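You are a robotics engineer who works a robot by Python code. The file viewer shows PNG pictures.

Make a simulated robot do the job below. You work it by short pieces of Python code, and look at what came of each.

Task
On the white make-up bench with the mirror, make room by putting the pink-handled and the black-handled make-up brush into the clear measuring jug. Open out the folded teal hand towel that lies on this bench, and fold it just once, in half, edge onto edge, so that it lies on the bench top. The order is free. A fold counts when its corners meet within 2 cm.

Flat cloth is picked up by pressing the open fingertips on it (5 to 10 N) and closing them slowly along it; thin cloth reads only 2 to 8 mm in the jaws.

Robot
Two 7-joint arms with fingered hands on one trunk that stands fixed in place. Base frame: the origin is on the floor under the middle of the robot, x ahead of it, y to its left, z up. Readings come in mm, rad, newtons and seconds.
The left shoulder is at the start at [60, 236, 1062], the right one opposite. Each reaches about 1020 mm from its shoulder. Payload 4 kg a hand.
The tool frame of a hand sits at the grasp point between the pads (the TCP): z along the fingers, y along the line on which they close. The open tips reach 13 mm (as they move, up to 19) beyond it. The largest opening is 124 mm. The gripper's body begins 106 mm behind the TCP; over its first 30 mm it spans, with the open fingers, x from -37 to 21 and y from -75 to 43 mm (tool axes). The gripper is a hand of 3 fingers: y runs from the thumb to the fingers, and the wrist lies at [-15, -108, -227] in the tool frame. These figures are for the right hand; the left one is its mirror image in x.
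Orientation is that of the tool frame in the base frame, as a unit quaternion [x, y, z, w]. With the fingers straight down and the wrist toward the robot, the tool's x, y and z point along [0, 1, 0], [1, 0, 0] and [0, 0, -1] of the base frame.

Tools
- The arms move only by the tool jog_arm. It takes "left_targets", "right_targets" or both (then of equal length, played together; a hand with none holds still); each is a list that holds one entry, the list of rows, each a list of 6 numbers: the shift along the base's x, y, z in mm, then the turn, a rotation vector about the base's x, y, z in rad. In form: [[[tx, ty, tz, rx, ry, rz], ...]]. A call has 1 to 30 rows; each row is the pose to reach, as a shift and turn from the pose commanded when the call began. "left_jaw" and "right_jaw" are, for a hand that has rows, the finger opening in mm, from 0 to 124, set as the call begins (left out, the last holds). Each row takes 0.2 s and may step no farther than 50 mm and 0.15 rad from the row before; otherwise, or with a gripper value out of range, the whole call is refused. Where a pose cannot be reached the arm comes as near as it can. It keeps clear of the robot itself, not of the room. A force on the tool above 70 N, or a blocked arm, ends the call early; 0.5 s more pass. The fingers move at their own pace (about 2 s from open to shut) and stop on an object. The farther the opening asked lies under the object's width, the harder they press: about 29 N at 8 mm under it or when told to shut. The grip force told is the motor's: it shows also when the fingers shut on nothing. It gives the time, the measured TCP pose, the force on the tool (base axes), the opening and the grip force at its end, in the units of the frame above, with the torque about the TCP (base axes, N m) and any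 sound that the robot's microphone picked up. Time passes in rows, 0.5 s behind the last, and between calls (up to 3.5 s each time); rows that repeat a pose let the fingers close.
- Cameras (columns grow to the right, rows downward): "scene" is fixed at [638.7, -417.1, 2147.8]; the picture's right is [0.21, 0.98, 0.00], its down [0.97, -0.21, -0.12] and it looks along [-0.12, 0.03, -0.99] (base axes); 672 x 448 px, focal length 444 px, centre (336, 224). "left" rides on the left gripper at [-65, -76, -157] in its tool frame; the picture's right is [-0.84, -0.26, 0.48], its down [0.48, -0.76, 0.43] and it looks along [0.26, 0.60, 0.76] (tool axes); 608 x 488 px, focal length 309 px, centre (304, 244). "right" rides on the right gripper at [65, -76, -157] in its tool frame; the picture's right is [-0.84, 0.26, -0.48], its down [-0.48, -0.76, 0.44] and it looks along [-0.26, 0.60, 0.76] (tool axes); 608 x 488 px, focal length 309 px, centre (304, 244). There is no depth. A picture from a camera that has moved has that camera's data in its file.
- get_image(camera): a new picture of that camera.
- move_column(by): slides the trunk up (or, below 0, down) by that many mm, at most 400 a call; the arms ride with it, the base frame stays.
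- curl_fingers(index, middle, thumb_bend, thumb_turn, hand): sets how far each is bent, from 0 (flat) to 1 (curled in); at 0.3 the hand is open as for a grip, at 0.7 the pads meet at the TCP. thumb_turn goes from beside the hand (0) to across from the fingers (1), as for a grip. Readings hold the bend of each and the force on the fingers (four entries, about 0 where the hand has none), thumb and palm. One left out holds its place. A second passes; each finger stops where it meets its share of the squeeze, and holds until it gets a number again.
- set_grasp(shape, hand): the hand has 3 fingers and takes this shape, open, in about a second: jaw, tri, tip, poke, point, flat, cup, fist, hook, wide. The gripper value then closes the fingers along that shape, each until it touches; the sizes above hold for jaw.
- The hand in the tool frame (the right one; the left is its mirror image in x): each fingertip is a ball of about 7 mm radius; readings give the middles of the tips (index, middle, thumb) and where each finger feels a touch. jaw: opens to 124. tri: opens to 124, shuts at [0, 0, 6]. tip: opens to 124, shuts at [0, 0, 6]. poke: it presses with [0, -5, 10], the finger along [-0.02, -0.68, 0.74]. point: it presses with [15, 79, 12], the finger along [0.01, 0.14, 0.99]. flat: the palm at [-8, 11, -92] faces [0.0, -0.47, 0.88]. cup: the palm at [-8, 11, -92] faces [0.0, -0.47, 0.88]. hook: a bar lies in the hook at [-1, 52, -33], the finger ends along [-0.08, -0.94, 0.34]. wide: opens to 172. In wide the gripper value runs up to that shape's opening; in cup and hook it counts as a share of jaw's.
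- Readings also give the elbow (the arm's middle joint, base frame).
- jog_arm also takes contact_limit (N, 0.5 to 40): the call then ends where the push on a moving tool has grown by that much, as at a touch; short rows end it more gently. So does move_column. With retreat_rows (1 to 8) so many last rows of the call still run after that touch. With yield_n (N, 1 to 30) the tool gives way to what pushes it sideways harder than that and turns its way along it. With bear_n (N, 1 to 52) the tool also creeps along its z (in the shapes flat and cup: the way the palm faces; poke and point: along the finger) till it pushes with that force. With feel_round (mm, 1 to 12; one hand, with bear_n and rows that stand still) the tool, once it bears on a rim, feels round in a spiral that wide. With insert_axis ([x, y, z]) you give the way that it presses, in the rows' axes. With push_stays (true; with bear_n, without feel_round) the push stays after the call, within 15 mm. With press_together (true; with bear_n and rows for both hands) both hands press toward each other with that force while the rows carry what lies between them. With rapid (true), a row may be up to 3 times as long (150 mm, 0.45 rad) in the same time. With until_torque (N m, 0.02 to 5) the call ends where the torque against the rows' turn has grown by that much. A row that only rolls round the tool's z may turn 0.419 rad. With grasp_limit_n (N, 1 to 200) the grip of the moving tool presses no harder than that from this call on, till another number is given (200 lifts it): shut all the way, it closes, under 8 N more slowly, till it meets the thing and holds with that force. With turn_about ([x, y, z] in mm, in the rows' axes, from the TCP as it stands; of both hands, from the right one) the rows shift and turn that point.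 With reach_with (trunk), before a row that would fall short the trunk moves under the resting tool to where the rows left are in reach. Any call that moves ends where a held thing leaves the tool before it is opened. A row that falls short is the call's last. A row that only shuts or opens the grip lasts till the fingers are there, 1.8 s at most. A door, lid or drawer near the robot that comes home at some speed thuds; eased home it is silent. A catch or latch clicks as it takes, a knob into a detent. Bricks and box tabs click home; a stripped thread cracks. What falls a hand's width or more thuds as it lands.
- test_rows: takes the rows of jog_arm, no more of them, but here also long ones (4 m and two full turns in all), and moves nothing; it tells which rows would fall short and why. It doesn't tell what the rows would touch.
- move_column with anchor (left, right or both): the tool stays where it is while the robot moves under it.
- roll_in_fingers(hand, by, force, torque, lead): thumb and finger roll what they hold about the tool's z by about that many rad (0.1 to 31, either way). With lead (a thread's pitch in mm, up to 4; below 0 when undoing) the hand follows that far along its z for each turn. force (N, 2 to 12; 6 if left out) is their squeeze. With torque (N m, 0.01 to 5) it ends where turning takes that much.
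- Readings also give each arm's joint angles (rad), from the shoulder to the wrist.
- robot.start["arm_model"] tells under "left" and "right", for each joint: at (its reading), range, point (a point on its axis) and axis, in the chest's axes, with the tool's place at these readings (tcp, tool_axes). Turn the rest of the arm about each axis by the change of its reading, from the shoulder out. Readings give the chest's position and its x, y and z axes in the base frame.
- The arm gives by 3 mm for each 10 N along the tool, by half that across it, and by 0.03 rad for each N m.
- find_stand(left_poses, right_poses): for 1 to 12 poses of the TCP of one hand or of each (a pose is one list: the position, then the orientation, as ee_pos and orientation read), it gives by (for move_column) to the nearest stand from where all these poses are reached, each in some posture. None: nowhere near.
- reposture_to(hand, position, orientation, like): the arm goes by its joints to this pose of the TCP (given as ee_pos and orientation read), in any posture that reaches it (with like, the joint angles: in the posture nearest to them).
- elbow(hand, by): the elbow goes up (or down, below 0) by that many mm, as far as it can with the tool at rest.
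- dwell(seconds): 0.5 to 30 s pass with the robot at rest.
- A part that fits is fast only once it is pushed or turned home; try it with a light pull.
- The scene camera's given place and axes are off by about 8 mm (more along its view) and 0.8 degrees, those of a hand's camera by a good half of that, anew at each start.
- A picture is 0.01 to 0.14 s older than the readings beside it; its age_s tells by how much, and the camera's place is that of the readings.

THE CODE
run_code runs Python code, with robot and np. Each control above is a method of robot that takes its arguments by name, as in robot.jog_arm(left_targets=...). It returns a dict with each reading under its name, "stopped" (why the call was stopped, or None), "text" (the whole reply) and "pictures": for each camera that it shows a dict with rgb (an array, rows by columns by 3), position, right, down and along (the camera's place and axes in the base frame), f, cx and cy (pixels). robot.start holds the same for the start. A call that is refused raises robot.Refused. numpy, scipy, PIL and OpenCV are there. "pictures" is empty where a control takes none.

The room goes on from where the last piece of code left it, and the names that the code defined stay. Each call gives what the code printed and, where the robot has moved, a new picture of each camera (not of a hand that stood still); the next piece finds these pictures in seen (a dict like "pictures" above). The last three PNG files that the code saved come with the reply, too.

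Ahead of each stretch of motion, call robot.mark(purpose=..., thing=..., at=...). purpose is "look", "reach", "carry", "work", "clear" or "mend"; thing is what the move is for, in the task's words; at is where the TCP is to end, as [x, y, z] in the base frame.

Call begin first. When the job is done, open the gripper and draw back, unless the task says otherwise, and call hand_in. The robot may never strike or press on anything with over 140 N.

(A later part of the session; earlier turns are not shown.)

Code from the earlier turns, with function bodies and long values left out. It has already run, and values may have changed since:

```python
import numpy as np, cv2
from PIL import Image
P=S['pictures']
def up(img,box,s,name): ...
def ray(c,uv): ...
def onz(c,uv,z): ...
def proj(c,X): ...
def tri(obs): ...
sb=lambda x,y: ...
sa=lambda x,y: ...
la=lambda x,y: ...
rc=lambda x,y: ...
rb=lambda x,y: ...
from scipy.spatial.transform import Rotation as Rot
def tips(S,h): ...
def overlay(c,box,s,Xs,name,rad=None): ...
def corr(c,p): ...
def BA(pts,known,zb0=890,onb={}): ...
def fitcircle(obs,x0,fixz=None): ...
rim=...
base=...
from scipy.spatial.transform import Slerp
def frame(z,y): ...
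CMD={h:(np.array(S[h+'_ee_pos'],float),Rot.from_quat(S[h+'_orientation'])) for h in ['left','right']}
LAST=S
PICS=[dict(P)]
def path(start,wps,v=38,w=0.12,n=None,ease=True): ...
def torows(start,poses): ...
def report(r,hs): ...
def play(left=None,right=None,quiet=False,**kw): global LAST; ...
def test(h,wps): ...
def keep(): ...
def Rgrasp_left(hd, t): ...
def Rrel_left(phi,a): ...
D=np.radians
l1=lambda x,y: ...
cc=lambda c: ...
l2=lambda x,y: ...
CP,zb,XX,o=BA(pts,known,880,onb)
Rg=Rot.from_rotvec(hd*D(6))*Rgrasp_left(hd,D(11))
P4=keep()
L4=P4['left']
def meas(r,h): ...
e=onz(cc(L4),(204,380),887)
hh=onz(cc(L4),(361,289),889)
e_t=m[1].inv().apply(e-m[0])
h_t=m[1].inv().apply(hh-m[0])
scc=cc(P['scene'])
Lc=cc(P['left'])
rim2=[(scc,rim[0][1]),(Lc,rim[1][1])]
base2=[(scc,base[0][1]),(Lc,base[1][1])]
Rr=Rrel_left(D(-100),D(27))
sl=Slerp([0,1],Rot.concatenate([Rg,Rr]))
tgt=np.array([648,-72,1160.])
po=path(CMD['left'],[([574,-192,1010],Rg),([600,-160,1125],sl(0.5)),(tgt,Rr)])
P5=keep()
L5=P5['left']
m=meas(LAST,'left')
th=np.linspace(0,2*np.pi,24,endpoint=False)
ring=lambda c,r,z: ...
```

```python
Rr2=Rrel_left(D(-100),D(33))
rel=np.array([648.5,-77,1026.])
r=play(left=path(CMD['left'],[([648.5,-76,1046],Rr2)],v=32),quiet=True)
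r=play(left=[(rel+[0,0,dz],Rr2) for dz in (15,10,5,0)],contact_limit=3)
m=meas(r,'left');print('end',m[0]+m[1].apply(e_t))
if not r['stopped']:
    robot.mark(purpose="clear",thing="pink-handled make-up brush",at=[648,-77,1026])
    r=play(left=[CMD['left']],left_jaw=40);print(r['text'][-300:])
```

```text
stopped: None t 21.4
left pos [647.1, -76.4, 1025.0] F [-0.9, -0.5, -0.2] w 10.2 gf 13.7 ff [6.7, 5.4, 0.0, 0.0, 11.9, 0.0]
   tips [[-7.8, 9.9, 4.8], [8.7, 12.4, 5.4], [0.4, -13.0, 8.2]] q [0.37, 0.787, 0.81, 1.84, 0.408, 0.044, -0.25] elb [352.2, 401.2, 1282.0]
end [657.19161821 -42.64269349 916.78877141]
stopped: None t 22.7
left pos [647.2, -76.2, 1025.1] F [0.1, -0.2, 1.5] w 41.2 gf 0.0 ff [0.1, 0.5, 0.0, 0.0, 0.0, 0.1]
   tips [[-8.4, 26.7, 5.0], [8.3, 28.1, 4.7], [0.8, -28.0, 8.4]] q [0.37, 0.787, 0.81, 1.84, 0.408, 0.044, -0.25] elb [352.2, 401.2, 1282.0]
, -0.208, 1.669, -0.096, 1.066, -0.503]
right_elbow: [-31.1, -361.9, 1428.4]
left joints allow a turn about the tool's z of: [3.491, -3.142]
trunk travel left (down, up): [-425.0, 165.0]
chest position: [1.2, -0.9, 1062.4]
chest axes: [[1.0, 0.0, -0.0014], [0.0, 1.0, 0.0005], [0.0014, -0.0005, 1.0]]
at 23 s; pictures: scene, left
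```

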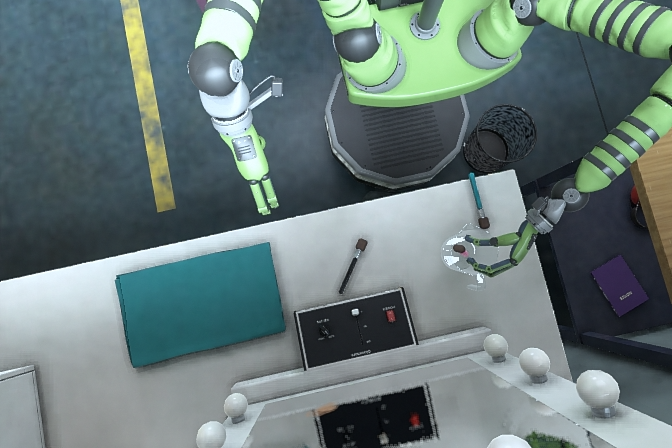

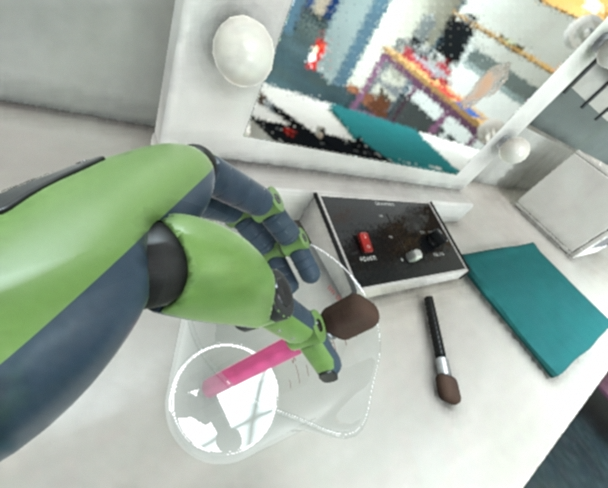

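```python
P6=keep();L6=P6['left']
sc6=cc(P6['scene'])
print([np.round(proj(sc6,XX[k]),1) for k in ('blk_end','blk_ferr','blk_head')])
print(onz(cc(L5),(330+112/4,190+838/4),888),onz(cc(L5),(330+108/4,190+620/4),887),onz(cc(L5),(330+118/4,190+950/4),889))
hb=XX['blk_end']-XX['blk_head'];hb[2]=0;hb/=np.linalg.norm(hb)
Rb=Rot.from_rotvec(hb*D(-3))*Rgrasp_left(hb,D(11));print(Rb.as_matrix().round(2))
gb=np.array([596.5,-350.6,889.5])-Rb.apply([0,0,6])
test('left',[([648,-70,1090],Rr2),([590,-345,960],Rb),(gb,Rb),([590,-330,1010],Rb),([648,-72,1160],Rrel_left(D(-50),D(27))),([648,-72,1030],Rrel_left(D(-50),D(33)))])
up(P6['scene']['rgb'],(420,200,540,300),8,'a.png')
```

```text
[array([340.7, 292.4]), array([355.6, 258.4]), array([361.7, 244.6])]
[ 603.50258875 -351.94251319  888.        ] [ 686.48702268 -413.24370476  887.        ] [ 568.64869273 -327.96675154  889.        ]
[[ 0.8  -0.59  0.12]
 [-0.57 -0.8  -0.15]
 [ 0.19  0.05 -0.98]]
every row is in reach
left fingertips at the last pose, as now bent (base frame): [[673.0, -60.0, 1034.0], [668.0, -52.0, 1019.0], [630.0, -93.0, 1025.0]]
at 23 s; pictures: scene, a.png
```

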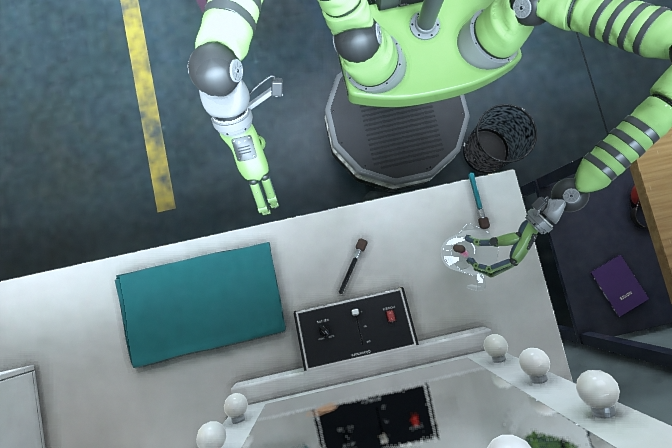

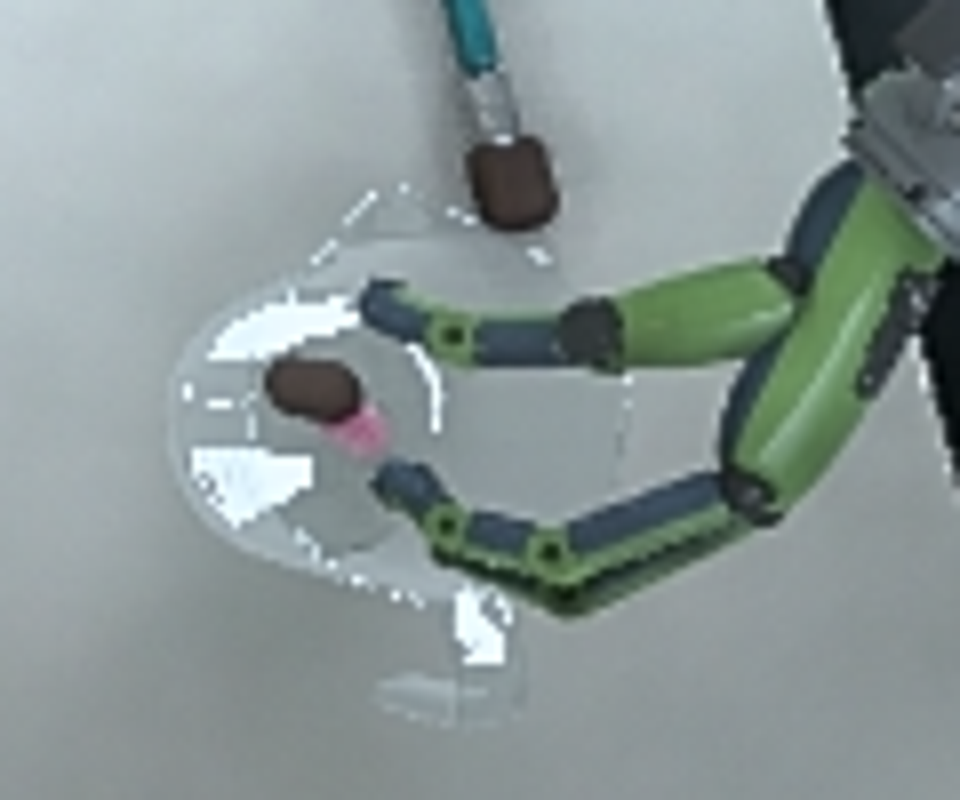

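```python
Rb=Rot.from_rotvec(hb*D(2))*Rgrasp_left(hb,D(11))
gb=np.array([597,-349.5,889.])-Rb.apply([0,0,6])
sl=Slerp([0,1],Rot.concatenate([Rr2,Rb]))
wps=[([648,-66,1075],Rr2),([615,-170,1105],sl(0.45)),([592,-320,1000],Rb),([gb[0]+1,gb[1]-1,922],Rb)]
po=path(CMD['left'],wps)
print(len(po))
t=robot.test_rows(left_targets=[torows(CMD['left'],po+[(gb+[2,-2,-3],Rb)])])['text'];print(t)
for p,q in po[:16]: print(np.round(p),np.round(p+q.apply([37,-75,-120])),np.round(p+q.apply([28,50,-50])))
if t.startswith('every'):
    robot.mark(purpose="reach",thing="black-handled make-up brush",at=[596,-349,895])
    r=play(left=po,left_jaw=40)
```

```text
25
every row is in reach
left fingertips at the last pose, as now bent (base frame): [[576.0, -367.0, 884.0], [588.0, -378.0, 887.0], [616.0, -328.0, 885.0]]
[ 648.  -74. 1037.] [ 596.   58. 1072.] [ 708.  -26. 1041.]
[ 648.  -68. 1066.] [ 595.   64. 1100.] [ 707.  -20. 1069.]
[ 647.  -67. 1079.] [ 600.   67. 1114.] [ 709.  -22. 1086.]
[ 645.  -72. 1086.] [ 608.   65. 1122.] [ 710.  -34. 1098.]
[ 642.  -81. 1091.] [ 615.   58. 1129.] [ 709.  -49. 1109.]
[ 638.  -93. 1096.] [ 621.   46. 1136.] [ 706.  -68. 1119.]
[ 633. -108. 1099.] [ 626.   32. 1143.] [ 701.  -90. 1127.]
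[ 628. -123. 1102.] [ 631.   15. 1149.] [ 695. -113. 1135.]
[ 623. -139. 1104.] [ 636.   -3. 1155.] [ 689. -136. 1141.]
[ 619. -155. 1105.] [ 640.  -22. 1161.] [ 682. -159. 1147.]
[ 615. -169. 1105.] [ 645.  -40. 1167.] [ 675. -180. 1151.]
[ 612. -182. 1104.] [ 649.  -58. 1172.] [ 667. -200. 1153.]
[ 609. -196. 1101.] [ 653.  -78. 1175.] [ 659. -220. 1153.]
[ 606. -210. 1095.] [ 655.  -99. 1176.] [ 650. -240. 1150.]
[ 603. -225. 1088.] [ 657. -120. 1176.] [ 641. -259. 1145.]
[ 601. -239. 1079.] [ 657. -143. 1173.] [ 630. -279. 1137.]
stopped: None t 28.2
left pos [597.5, -349.1, 921.9] F [-0.1, -0.2, -0.3] w 40.9 gf 0.2 ff [0.0, 0.0, 0.0, 0.1, 0.0, 0.0]
   tips [[-8.4, 26.7, 5.0], [8.3, 28.1, 4.7], [0.8, -28.0, 8.4]] q [-0.51, 1.447, 0.712, 0.63, -0.41, 1.175, -1.431] elb [396.5, 38.9, 1152.6]
at 28 s; pictures: scene, left
```

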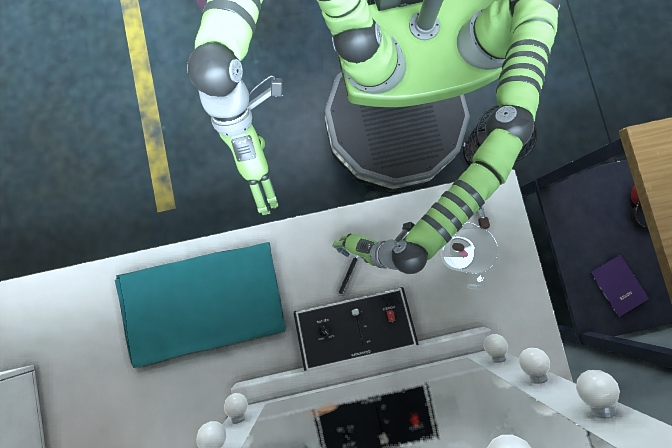

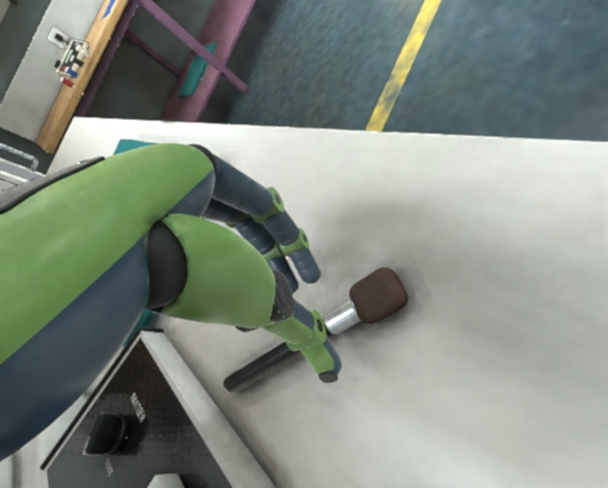

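```python
P7=keep();L7=P7['left'];c=cc(L7)
a=onz(c,(329,326),888);b=onz(c,(356,312),888);e=onz(c,(231,384),886.5);print(a,b,e,onz(c,(378,295),889))
gp=a+(b-a)/np.linalg.norm(b-a)*7;gp[2]=889
gb=gp-Rb.apply([0,0,6]);print(gb)
off=meas(LAST,'left')[0]-CMD['left'][0];print(off)
gb=gb-off
r=play(left=[(np.array([gb[0],gb[1],z]),Rb) for z in (916,909,903,899,896.5,894.5,893)],contact_limit=2.5)
print(np.round(tips(r,'left'),1))
```

```text
[ 603.37287873 -353.60556142  888.        ] [ 585.95996635 -339.2796862   888.        ] [ 688.49761455 -417.37580677  886.5       ] [ 569.71122132 -329.58412181  889.        ]
[ 596.92397019 -348.64384537  894.88617522]
[ 0.54323883  0.88561292 -0.1       ]
stopped: None t 29.9
left pos [596.1, -348.1, 896.0] F [0.2, -1.7, 1.7] w 40.9 gf 0.1 ff [2.2, 0.1, 0.1, 0.1, 0.1, 0.0]
   tips [[-8.4, 26.7, 5.0], [8.3, 28.1, 4.7], [0.8, -28.0, 8.4]] q [-0.485, 1.461, 0.703, 0.681, -0.412, 1.122, -1.442] elb [398.5, 43.2, 1146.7]
[[ 574.5 -365.   888.5]
 [ 586.8 -376.   892. ]
 [ 614.8 -326.8  888.9]]
at 30 s; pictures: scene, left
```

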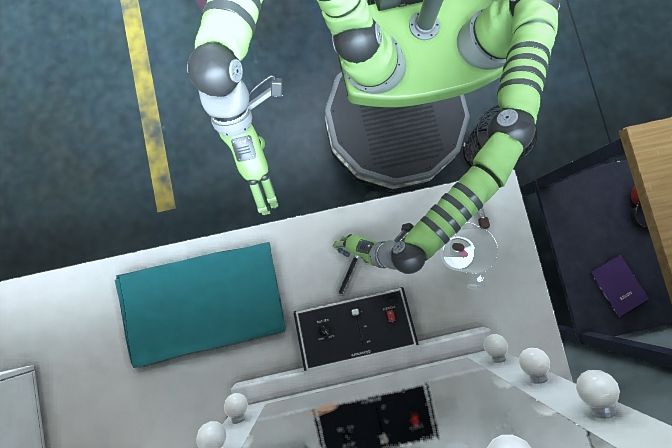

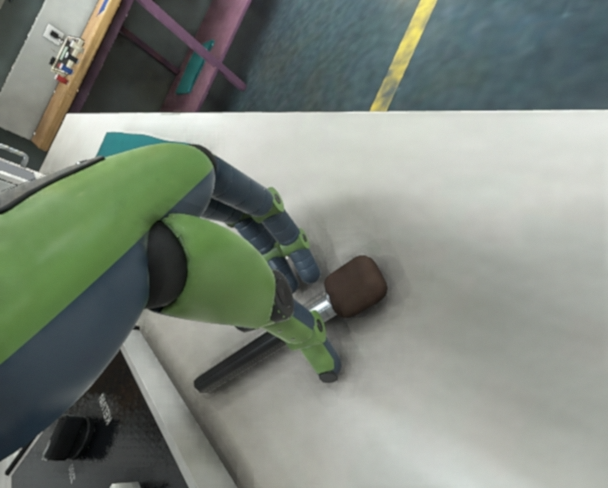

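```python
r=play(left=[(CMD['left'][0]+[0,0,0.5],Rb)],left_jaw=0,grasp_limit_n=14)
print(np.round(tips(r,'left'),1))
X,e=tri([(cc(P6['scene']),(420+313/8,200+389/8)),(cc(L6),(350,316))]);print('pink head',X,e)
print('pink end',onz(cc(L6),(209,387),893))
```

```text
stopped: None t 31.8
left pos [595.7, -348.4, 895.1] F [0.1, -1.5, 3.4] w 0.0 gf 10.9 ff [4.2, 0.0, 0.0, 0.0, 0.0, 0.0]
   tips [[-7.8, 5.8, 3.7], [9.1, 4.3, 5.1], [-0.3, -4.2, 6.4]] q [-0.485, 1.463, 0.705, 0.679, -0.412, 1.121, -1.442] elb [401.5, 45.3, 1144.3]
[[ 586.8 -348.8  889.8]
 [ 601.2 -357.6  891.7]
 [ 599.1 -345.4  888.9]]
pink head [ 637.90263925 -104.18299465 1027.83407111] [[-0.0, 0.0], [0.1, 0.1]]
pink end [657.33061895 -52.31915643 893.        ]
at 32 s; pictures: scene, left
```

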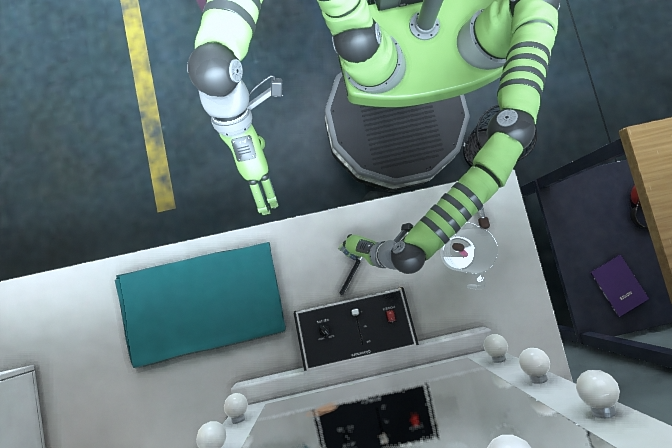

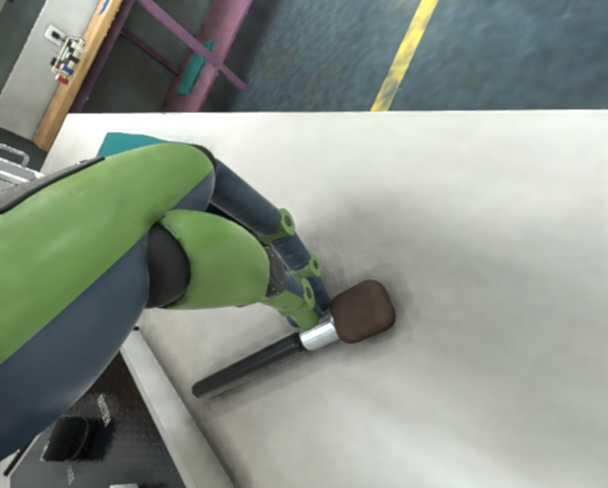

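```python
P8=keep();L8=P8['left'];c=cc(L8);S8=LAST
print(LAST['text'][:600])
overlay(c,(170,230,420,420),5,tips(S8,'left'),'a.png',7)
up(PICS[-2]['left']['rgb'],(200,230,450,420),5,'b.png')
```

```text
clock: 31.8
left_ee_pos: [595.7, -348.4, 895.1]
left_orientation: [0.945, -0.313, 0.097, 0.013]
left_wrist_force: [0.1, -1.5, 3.4]
left_moment: [-0.02, 0.07, -0.01]
left_width: 0.0
left_grasp_force: 10.9
left_shape: jaw
left_bend: [0.7, 0.7, 0.7, 1.0]
left_finger forces: [4.2, 0.0, 0.0, 0.0, 0.0, 0.0]
left_fingertips: [[-7.8, 5.8, 3.7], [9.1, 4.3, 5.1], [-0.3, -4.2, 6.4]]
left_touch: [[-10.5, 3.0, 10.0], -, -]
left_joint angles: [-0.485, 1.463, 0.705, 0.679, -0.412, 1.121, -1.442]
left_elbow: [401.5, 45.3, 1144.3]
right_ee_pos: [406.9, -517.1, 1265.4]
right_orientation: [0.707, 0.707, -0.001,
at 32 s; pictures: a.png, b.png
```

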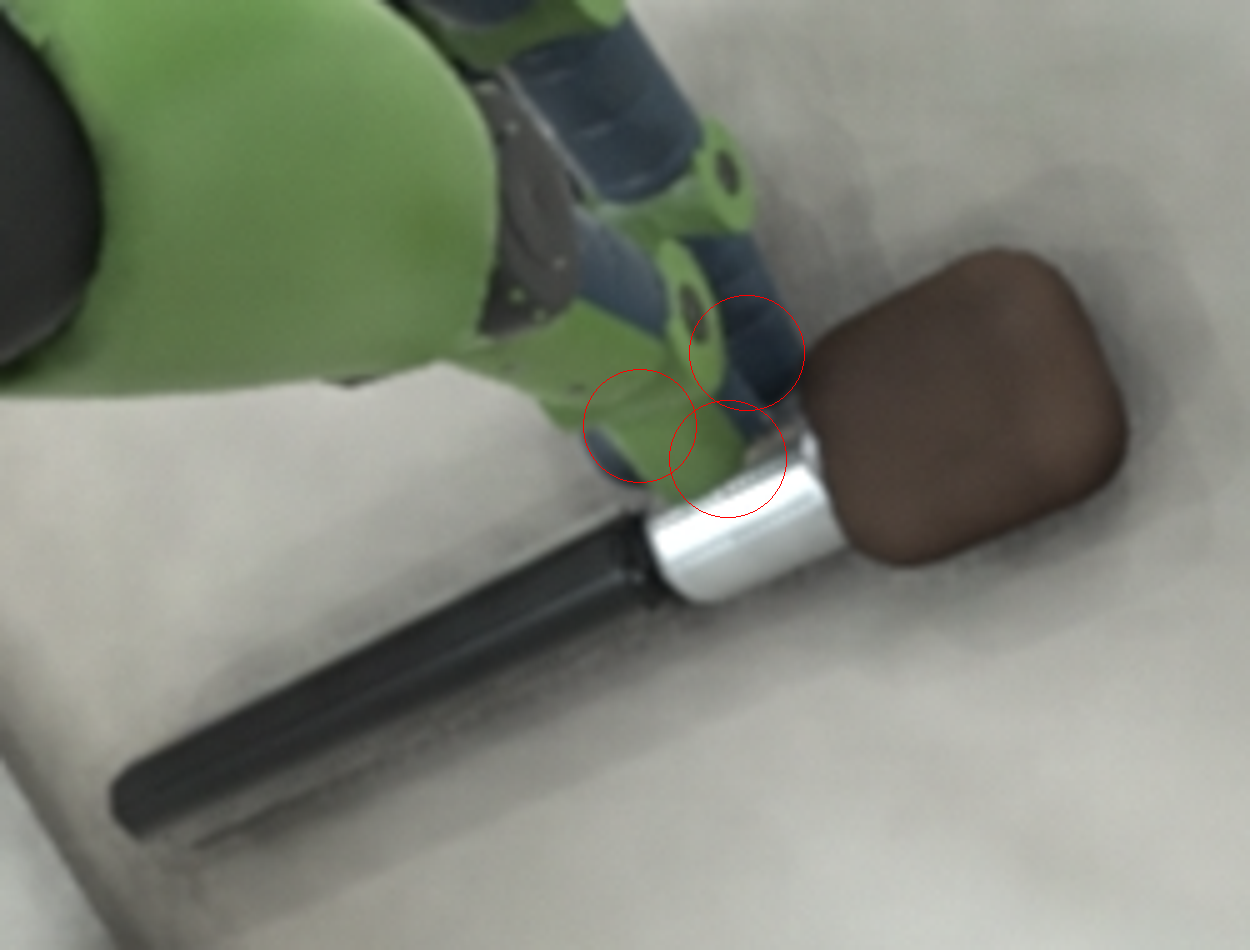

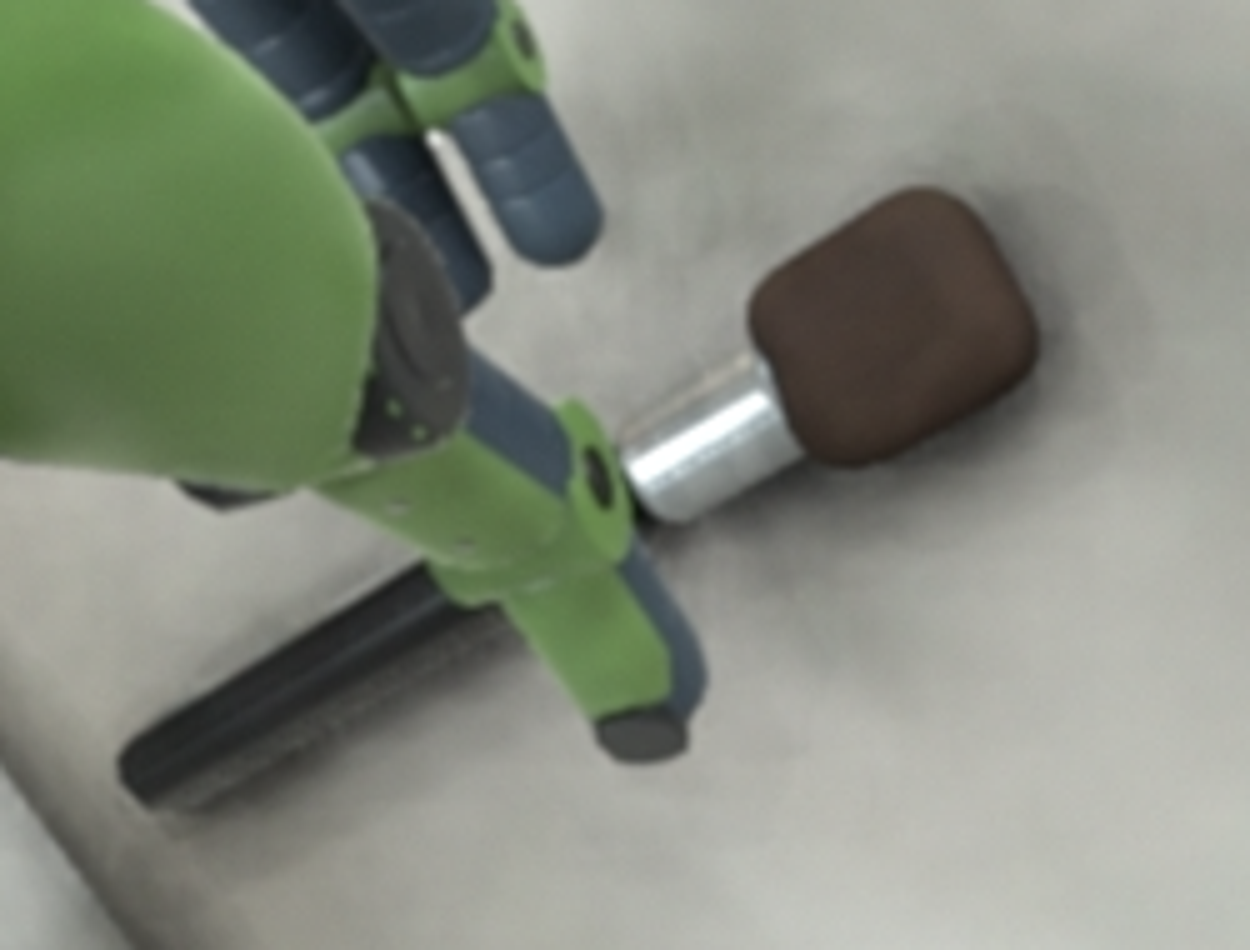

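```python
l8=lambda x,y:(170+x/5,230+y/5)
m=meas(S8,'left')
for z in (888,893,898):
    print(z,[ (np.round(onz(c,l8(*p),z),1),np.round(m[1].inv().apply(onz(c,l8(*p),z)-m[0]),1)) for p in [(660,560),(830,490),(965,405)]])
print(onz(c,l8(135,795),887))
a=overlay(cc(P8['scene']),(325,225,385,300),12,[],None);b=overlay(cc(P['scene']),(325,225,385,300),12,[],None)
im=Image.new('RGB',(1440,900));im.paste(a,(0,0));im.paste(b,(720,0));im.save('a.png')
```

```text
888 [(array([ 614.3, -349. ,  888. ]), array([ 13.6, -10.3,  10.3])), (array([ 595.7, -331.3,  888. ]), array([-11.4, -13.5,   5.5])), (array([ 579.7, -320.2,  888. ]), array([-30.5, -12.9,   1.8]))]
893 [(array([ 612.7, -345.3,  893. ]), array([ 11.1, -12.5,   4.8])), (array([ 594.7, -328.2,  893. ]), array([-13.1, -15.6,   0.2])), (array([ 579.2, -317.4,  893. ]), array([-31.6, -15. ,  -3.5]))]
898 [(array([ 611. , -341.6,  898. ]), array([  8.6, -14.7,  -0.7])), (array([ 593.6, -325. ,  898. ]), array([-14.8, -17.6,  -5.2])), (array([ 578.6, -314.7,  898. ]), array([-32.7, -17.1,  -8.7]))]
[ 694.55652676 -421.88756301  887.        ]
at 32 s; pictures: a.png
```

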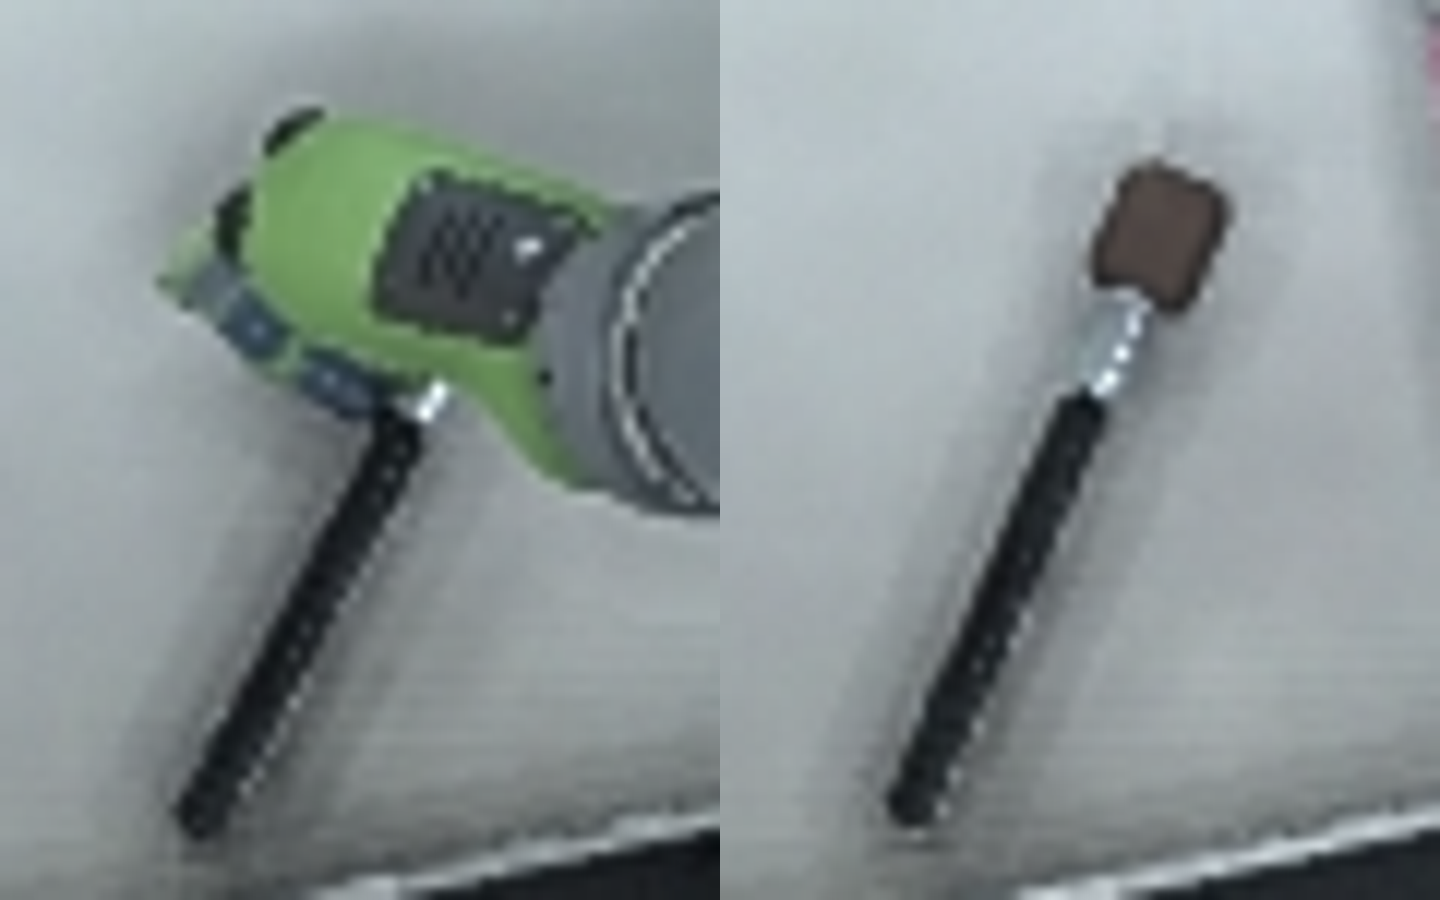

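```python
hb2=np.array([690-578,-416+319,0.]);hb2/=np.linalg.norm(hb2)
Rb2=Rot.from_rotvec(hb2*D(5))*Rgrasp_left(hb2,D(3))
yt=Rb.apply([0,1,0]);p0=CMD['left'][0]
gp=np.array([610,-344,888.]);gb=gp-Rb2.apply([0,0,6])
wps=[(p0+yt*7+[0,0,5],Rb),(p0+yt*5+[0,0,24],Rb),([gb[0],gb[1],922],Rb2)]
po=path(CMD['left'],wps,v=15)
t=robot.test_rows(left_targets=[torows(CMD['left'],po+[(gb+[0,0,-3],Rb2)])])['text'];print(t,len(po))
```

```text
left hand would fall short: row 5, 6, 7 (row 5: the arm is stretched; short by 9.0 mm and 0.07 rad; no clear posture reaches the last pose from here; it does with the tool turned by [0.035, -0.524, -0.017] rad about the base axes; with reach_with the robot looks for a place from which the rows are in reach)
left fingertips at the last pose, as now bent (base frame): [[599.0, -342.0, 885.0], [612.0, -352.0, 886.0], [612.0, -339.0, 884.0]] 6
at 32 s; pictures: scene
```

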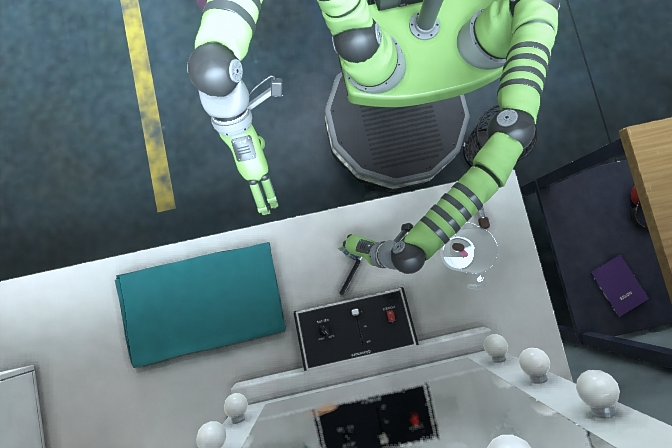

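```python
for tt,ll in ((5,3),(7,3)):
    Rb2=Rot.from_rotvec(hb2*D(ll))*Rgrasp_left(hb2,D(tt))
    gp=np.array([580,-319,888.]);gb=gp-Rb2.apply([0,0,6])
    wps=[(p0+yt*6+[0,0,5],Rb),(p0+yt*3+[0,0,26],Rb),([gb[0],gb[1],925],Rb2)]
    po=path(CMD['left'],wps,v=16)
    t=robot.test_rows(left_targets=[torows(CMD['left'],po+[(gb+[0,0,-3],Rb2)])])['text'];print(tt,t,len(po))
```

```text
5 every row is in reach
left fingertips at the last pose, as now bent (base frame): [[569.0, -317.0, 885.0], [582.0, -327.0, 886.0], [582.0, -314.0, 884.0]] 7
7 every row is in reach
left fingertips at the last pose, as now bent (base frame): [[569.0, -317.0, 884.0], [582.0, -327.0, 887.0], [582.0, -314.0, 884.0]] 7
at 32 s; pictures: scene
```

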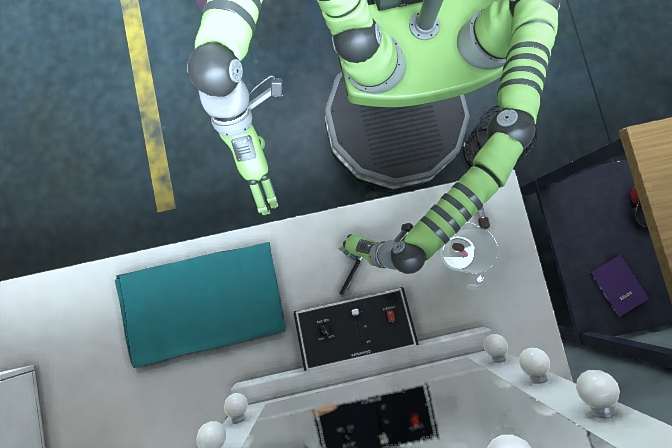

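```python
Rb2=Rot.from_rotvec(hb2*D(3.5))*Rgrasp_left(hb2,D(5))
gp=np.array([580,-319,888.]);gb=gp-Rb2.apply([0,0,6])
robot.mark(purpose="mend",thing="black-handled make-up brush",at=[580,-319,896])
r=play(left=[(p0+yt*6+[0,0,4],Rb),(p0+yt*8+[0,0,14],Rb),(p0+yt*5+[0,0,27],Rb)],quiet=True)
r=play(left=path(CMD['left'],[([gb[0],gb[1],922],Rb2)],v=14),left_jaw=52)
```

```text
stopped: None t 34.6
left pos [578.5, -317.7, 922.4] F [0.5, -1.0, 0.5] w 51.0 gf 0.1 ff [0.1, 0.1, 0.0, 0.0, 0.1, 0.1]
   tips [[-8.5, 32.5, 4.4], [9.1, 32.9, 4.3], [1.0, -33.8, 6.5]] q [-0.49, 1.422, 0.7, 0.665, -0.389, 1.295, -1.443] elb [397.3, 46.7, 1160.5]
at 35 s; pictures: scene, left
```

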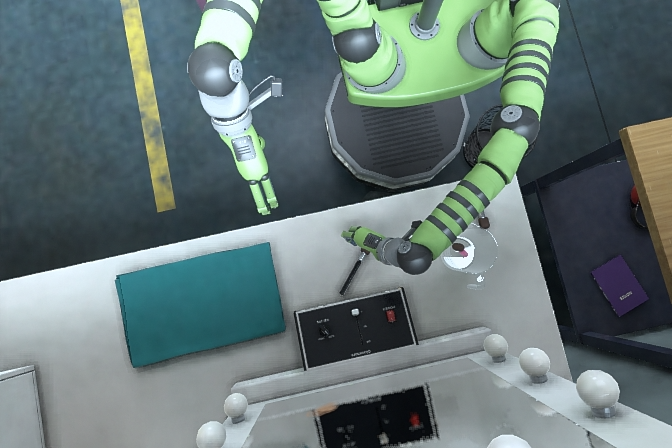

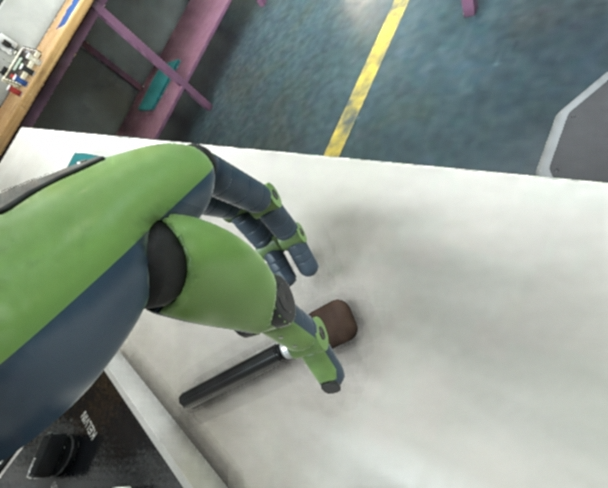

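```python
P9=keep();L9=P9['left'];c=cc(L9)
a=onz(c,(281,352),888);e=onz(c,(186,400),886.5);hc=onz(c,(332,323),889);print(a,e,hc,onz(c,(352,315),889))
gb=hc-Rb2.apply([0,0,6]);off=meas(LAST,'left')[0]-CMD['left'][0];gb=gb-off;print(gb,off)
r=play(left=[(np.array([gb[0],gb[1],z]),Rb2) for z in (916,909,903,899,896.5,894.5,893)],contact_limit=2.5)
print(np.round(tips(r,'left'),1))
```

```text
[ 616.26164814 -347.22558856  888.        ] [ 693.42586006 -417.2146255   886.5       ] [ 581.0875109  -317.83554999  889.        ] [ 570.54779515 -306.61235784  889.        ]
[ 581.31914899 -319.00250771  894.56601957] [-0.86581904  1.23347886  0.4       ]
stopped: stopped in row 7 (left hand): the force on the tool changed by as much as was asked; the commanded pose now lies on the row's line, as far along as the tool got t 36.9
left pos [581.1, -318.3, 895.1] F [-0.2, 0.4, 1.5] w 51.9 gf 0.0 ff [1.0, 0.0, 0.1, 0.1, 0.1, 0.1]
   tips [[-8.5, 32.5, 4.4], [9.1, 32.9, 4.3], [1.0, -33.8, 6.5]] q [-0.478, 1.452, 0.693, 0.674, -0.391, 1.264, -1.461] elb [402.8, 48.3, 1147.9]
[[ 554.  -337.4  888.1]
 [ 566.9 -349.2  889.6]
 [ 604.5 -293.5  890.7]]
at 37 s; pictures: scene, left
```

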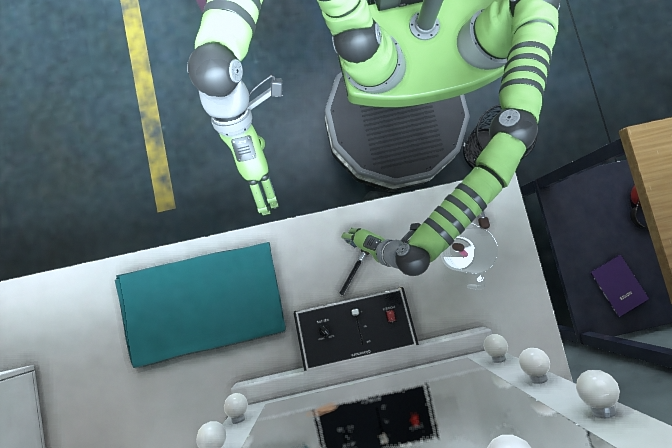

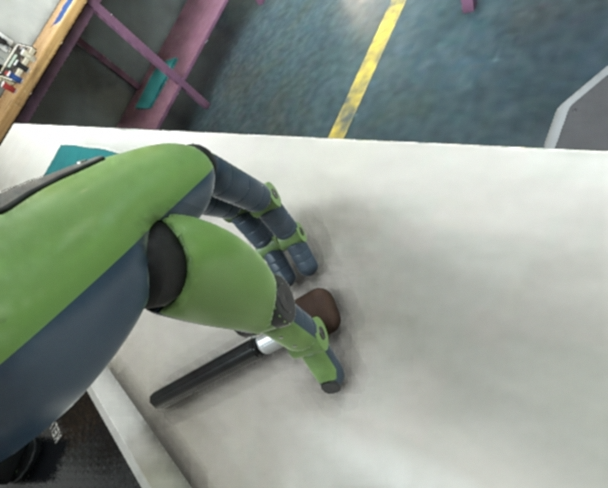

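```python
CMD['left']=(CMD['left'][0],Rb2)
robot.mark(purpose="reach",thing="black-handled make-up brush",at=[581,-318,895])
r=play(left=[(CMD['left'][0]+[0.5,-0.5,0],Rb2)],left_jaw=0,grasp_limit_n=9)
print(np.round(tips(r,'left'),1));print(r['text'][:520])
```

```text
stopped: None t 38.4
left pos [581.2, -318.3, 895.3] F [0.2, -0.3, 1.7] w 28.9 gf 9.2 ff [5.4, 2.5, 0.0, 0.1, 8.4, 0.1]
   tips [[-8.0, 24.2, 4.9], [8.8, 24.5, 5.6], [1.2, -19.8, 8.1]] q [-0.478, 1.45, 0.691, 0.675, -0.393, 1.262, -1.461] elb [400.0, 51.3, 1147.6]
[[ 559.9 -331.4  888.3]
 [ 572.4 -342.7  889.1]
 [ 595.8 -304.2  888.5]]
clock: 38.4
left_ee_pos: [581.2, -318.3, 895.3]
left_orientation: [0.936, -0.349, 0.051, -0.012]
left_wrist_force: [0.2, -0.3, 1.7]
left_moment: [-0.03, 0.0, 0.04]
left_width: 28.9
left_grasp_force: 9.2
left_shape: jaw
left_bend: [0.59, 0.59, 0.62, 1.0]
left_finger forces: [5.4, 2.5, 0.0, 0.1, 8.4, 0.1]
left_fingertips: [[-8.0, 24.2, 4.9], [8.8, 24.5, 5.6], [1.2, -19.8, 8.1]]
left_touch: [[-8.4, 18.6, 5.4], [8.7, 19.2, 5.1], [-1.5, -8.7, -1.4]]
left_joint angles: [-0.478, 1.45, 0.691, 0.675, -0.393, 1.262, -1.461]
at 38 s; pictures: scene, left
```

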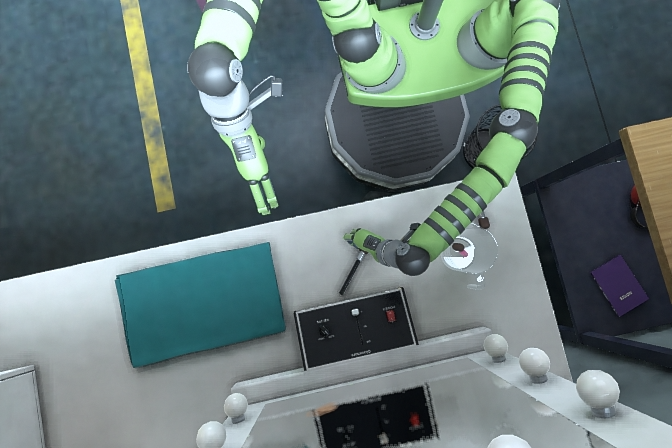

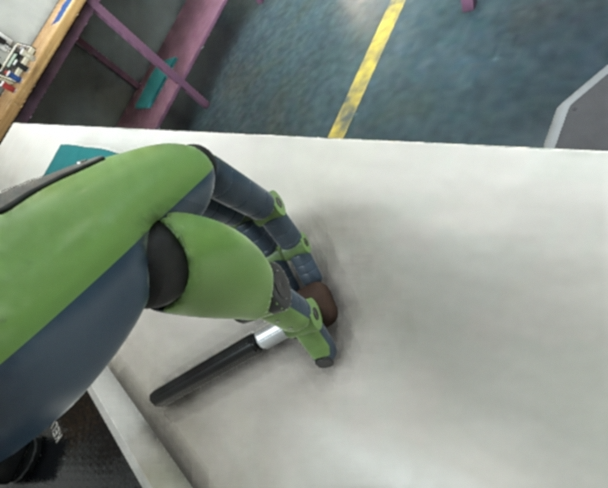

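```python
P10=keep();L10=P10['left'];m=meas(LAST,'left')
e=onz(cc(L10),(156,398),886.5);a=onz(cc(L10),(257,341),888)
e_t=m[1].inv().apply(e-m[0]);a_t=m[1].inv().apply(a-m[0]);print(e_t,a_t)
bd=(e_t-a_t)/np.linalg.norm(e_t-a_t)
R0=Rrel_left(D(-78),D(14));d=np.array([-28,17,-147.]);d/=np.linalg.norm(d)
ax=np.cross(R0.apply(bd),d);Rk=Rot.from_rotvec(ax/np.linalg.norm(ax)*np.arcsin(np.linalg.norm(ax)))*R0
print(Rk.as_matrix().round(2))
relk=np.array([633,-48,893.])-Rk.apply(e_t);print(relk)
sl=Slerp([0,1],Rot.concatenate([Rb2,Rk]))
po=path(CMD['left'],[([572,-305,990],Rb2),([580,-215,1150],sl(0.45)),([relk[0],relk[1],1205],Rk)])
for p,q in po: print(np.round(p),np.round(p+q.apply(e_t)))
t=robot.test_rows(left_targets=[torows(CMD['left'],po+[(relk,Rk)])])['text'];print(t,len(po))
```

```text
[150.76780753   5.75338966  21.70811017] [44.02070465  4.51620463 10.92948014]
[[-0.22  0.96  0.18]
 [ 0.21  0.23 -0.95]
 [-0.95 -0.17 -0.25]]
[ 656.1397646   -59.85752088 1043.19728966]
[ 580. -317.  906.] [ 692. -421.  898.]
[ 577. -314.  935.] [ 688. -418.  926.]
[ 573. -309.  972.] [ 684. -412.  964.]
[ 572. -302.  999.] [ 687. -402.  989.]
[ 572. -296. 1022.] [ 695. -385. 1006.]
[ 573. -288. 1042.] [ 702. -366. 1021.]
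[ 573. -280. 1061.] [ 707. -347. 1034.]
[ 574. -272. 1079.] [ 711. -328. 1044.]
[ 574. -263. 1095.] [ 714. -308. 1052.]
[ 575. -254. 1109.] [ 715. -287. 1058.]
[ 576. -245. 1122.] [ 715. -267. 1062.]
[ 577. -235. 1132.] [ 713. -247. 1064.]
[ 579. -226. 1142.] [ 710. -228. 1064.]
[ 580. -216. 1150.] [ 705. -209. 1063.]
[ 582. -205. 1156.] [ 699. -191. 1061.]
[ 584. -195. 1163.] [ 694. -174. 1059.]
[ 588. -184. 1169.] [ 687. -158. 1057.]
[ 592. -173. 1175.] [ 681. -142. 1055.]
[ 597. -161. 1181.] [ 674. -127. 1054.]
[ 603. -149. 1186.] [ 668. -114. 1053.]
[ 610. -137. 1191.] [ 662. -101. 1052.]
[ 617. -125. 1195.] [ 655.  -90. 1052.]
[ 624. -112. 1199.] [ 650.  -79. 1052.]
[ 632.  -99. 1201.] [ 644.  -70. 1052.]
[ 640.  -85. 1203.] [ 640.  -61. 1053.]
[ 649.  -72. 1205.] [ 636.  -54. 1054.]
[ 654.  -63. 1205.] [ 634.  -50. 1055.]
[ 656.  -60. 1205.] [ 633.  -48. 1055.]
every row is in reach
left fingertips at the last pose, as now bent (base frame): [[681.0, -60.0, 1046.0], [677.0, -57.0, 1030.0], [637.0, -71.0, 1044.0]] 28
at 38 s; pictures: scene
```

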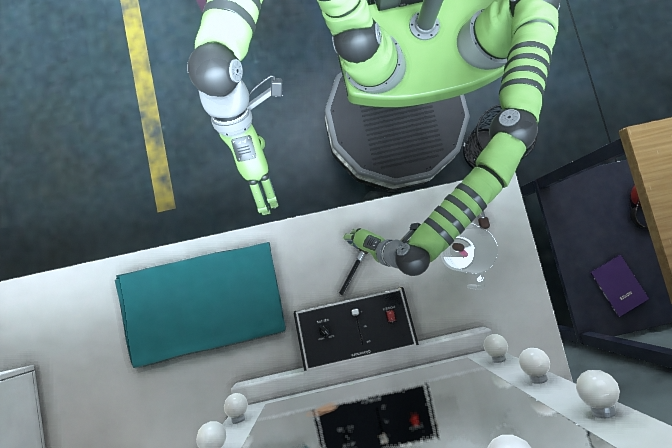

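```python
po=path(CMD['left'],[([572,-305,990],Rb2),([580,-215,1175],sl(0.45)),([relk[0],relk[1],1225],Rk)],v=42)
print(len(po))
robot.mark(purpose="carry",thing="black-handled make-up brush",at=[656,-60,1043])
r=play(left=po)
```

```text
28
stopped: None t 44.5
left pos [656.8, -59.5, 1224.5] F [0.1, -0.8, -0.1] w 30.6 gf 8.9 ff [5.5, 2.5, 0.0, 0.0, 8.3, 0.1]
   tips [[-7.9, 23.1, 5.2], [8.8, 24.5, 5.6], [-0.5, -19.3, 8.4]] q [0.419, 0.478, 0.991, 1.909, 0.862, -0.173, 0.016] elb [257.5, 400.9, 1366.9]
at 45 s; pictures: scene, left
```

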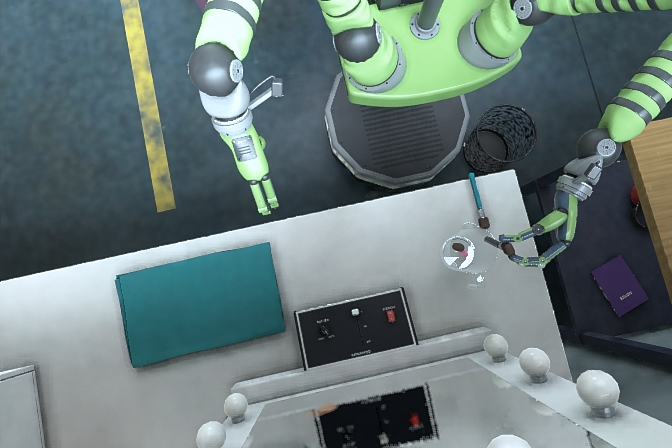

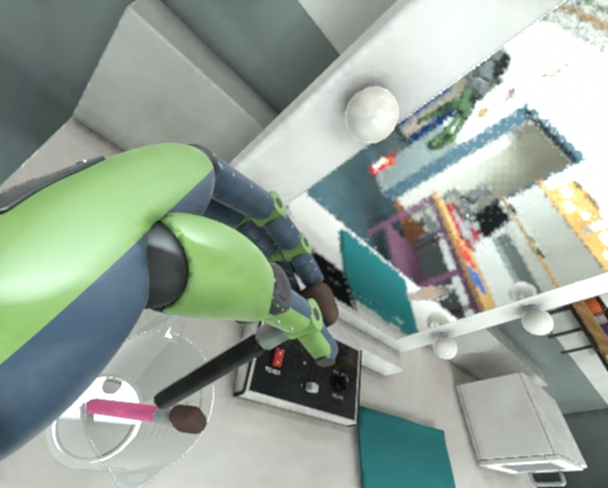

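```python
P11=keep();L11=P11['left'];m=meas(LAST,'left')
print('blk end',tri([(cc(L11),(162,400)),(cc(P11['scene']),(487.5,239))]),m[0]+m[1].apply(e_t))
print('pink end',onz(cc(L11),(92,407),893),'head',tri([(cc(L11),(188,419)),(cc(P11['scene']),(459,247.5))]))
overlay(cc(L11),(30,310,270,488),5,ring((648,-68.5),59.5,1022)+ring((647.5,-68.5),45.6,887)+[m[0]+m[1].apply(e_t),[633,-48,893]],'a.png')
up(P11['scene']['rgb'],(430,205,550,300),8,'b.png')
```

```text
blk end (array([ 630.02182706,  -48.33680113, 1082.3054571 ]), [[0.0, -0.5], [-0.1, -0.1]]) [ 634.51739205  -47.74801859 1074.16486889]
pink end [653.79987428 -52.11036519 893.        ] head (array([ 633.90304011, -103.30657289, 1024.93020718]), [[0.1, -1.4], [-0.3, -0.4]])
at 45 s; pictures: a.png, b.png
```

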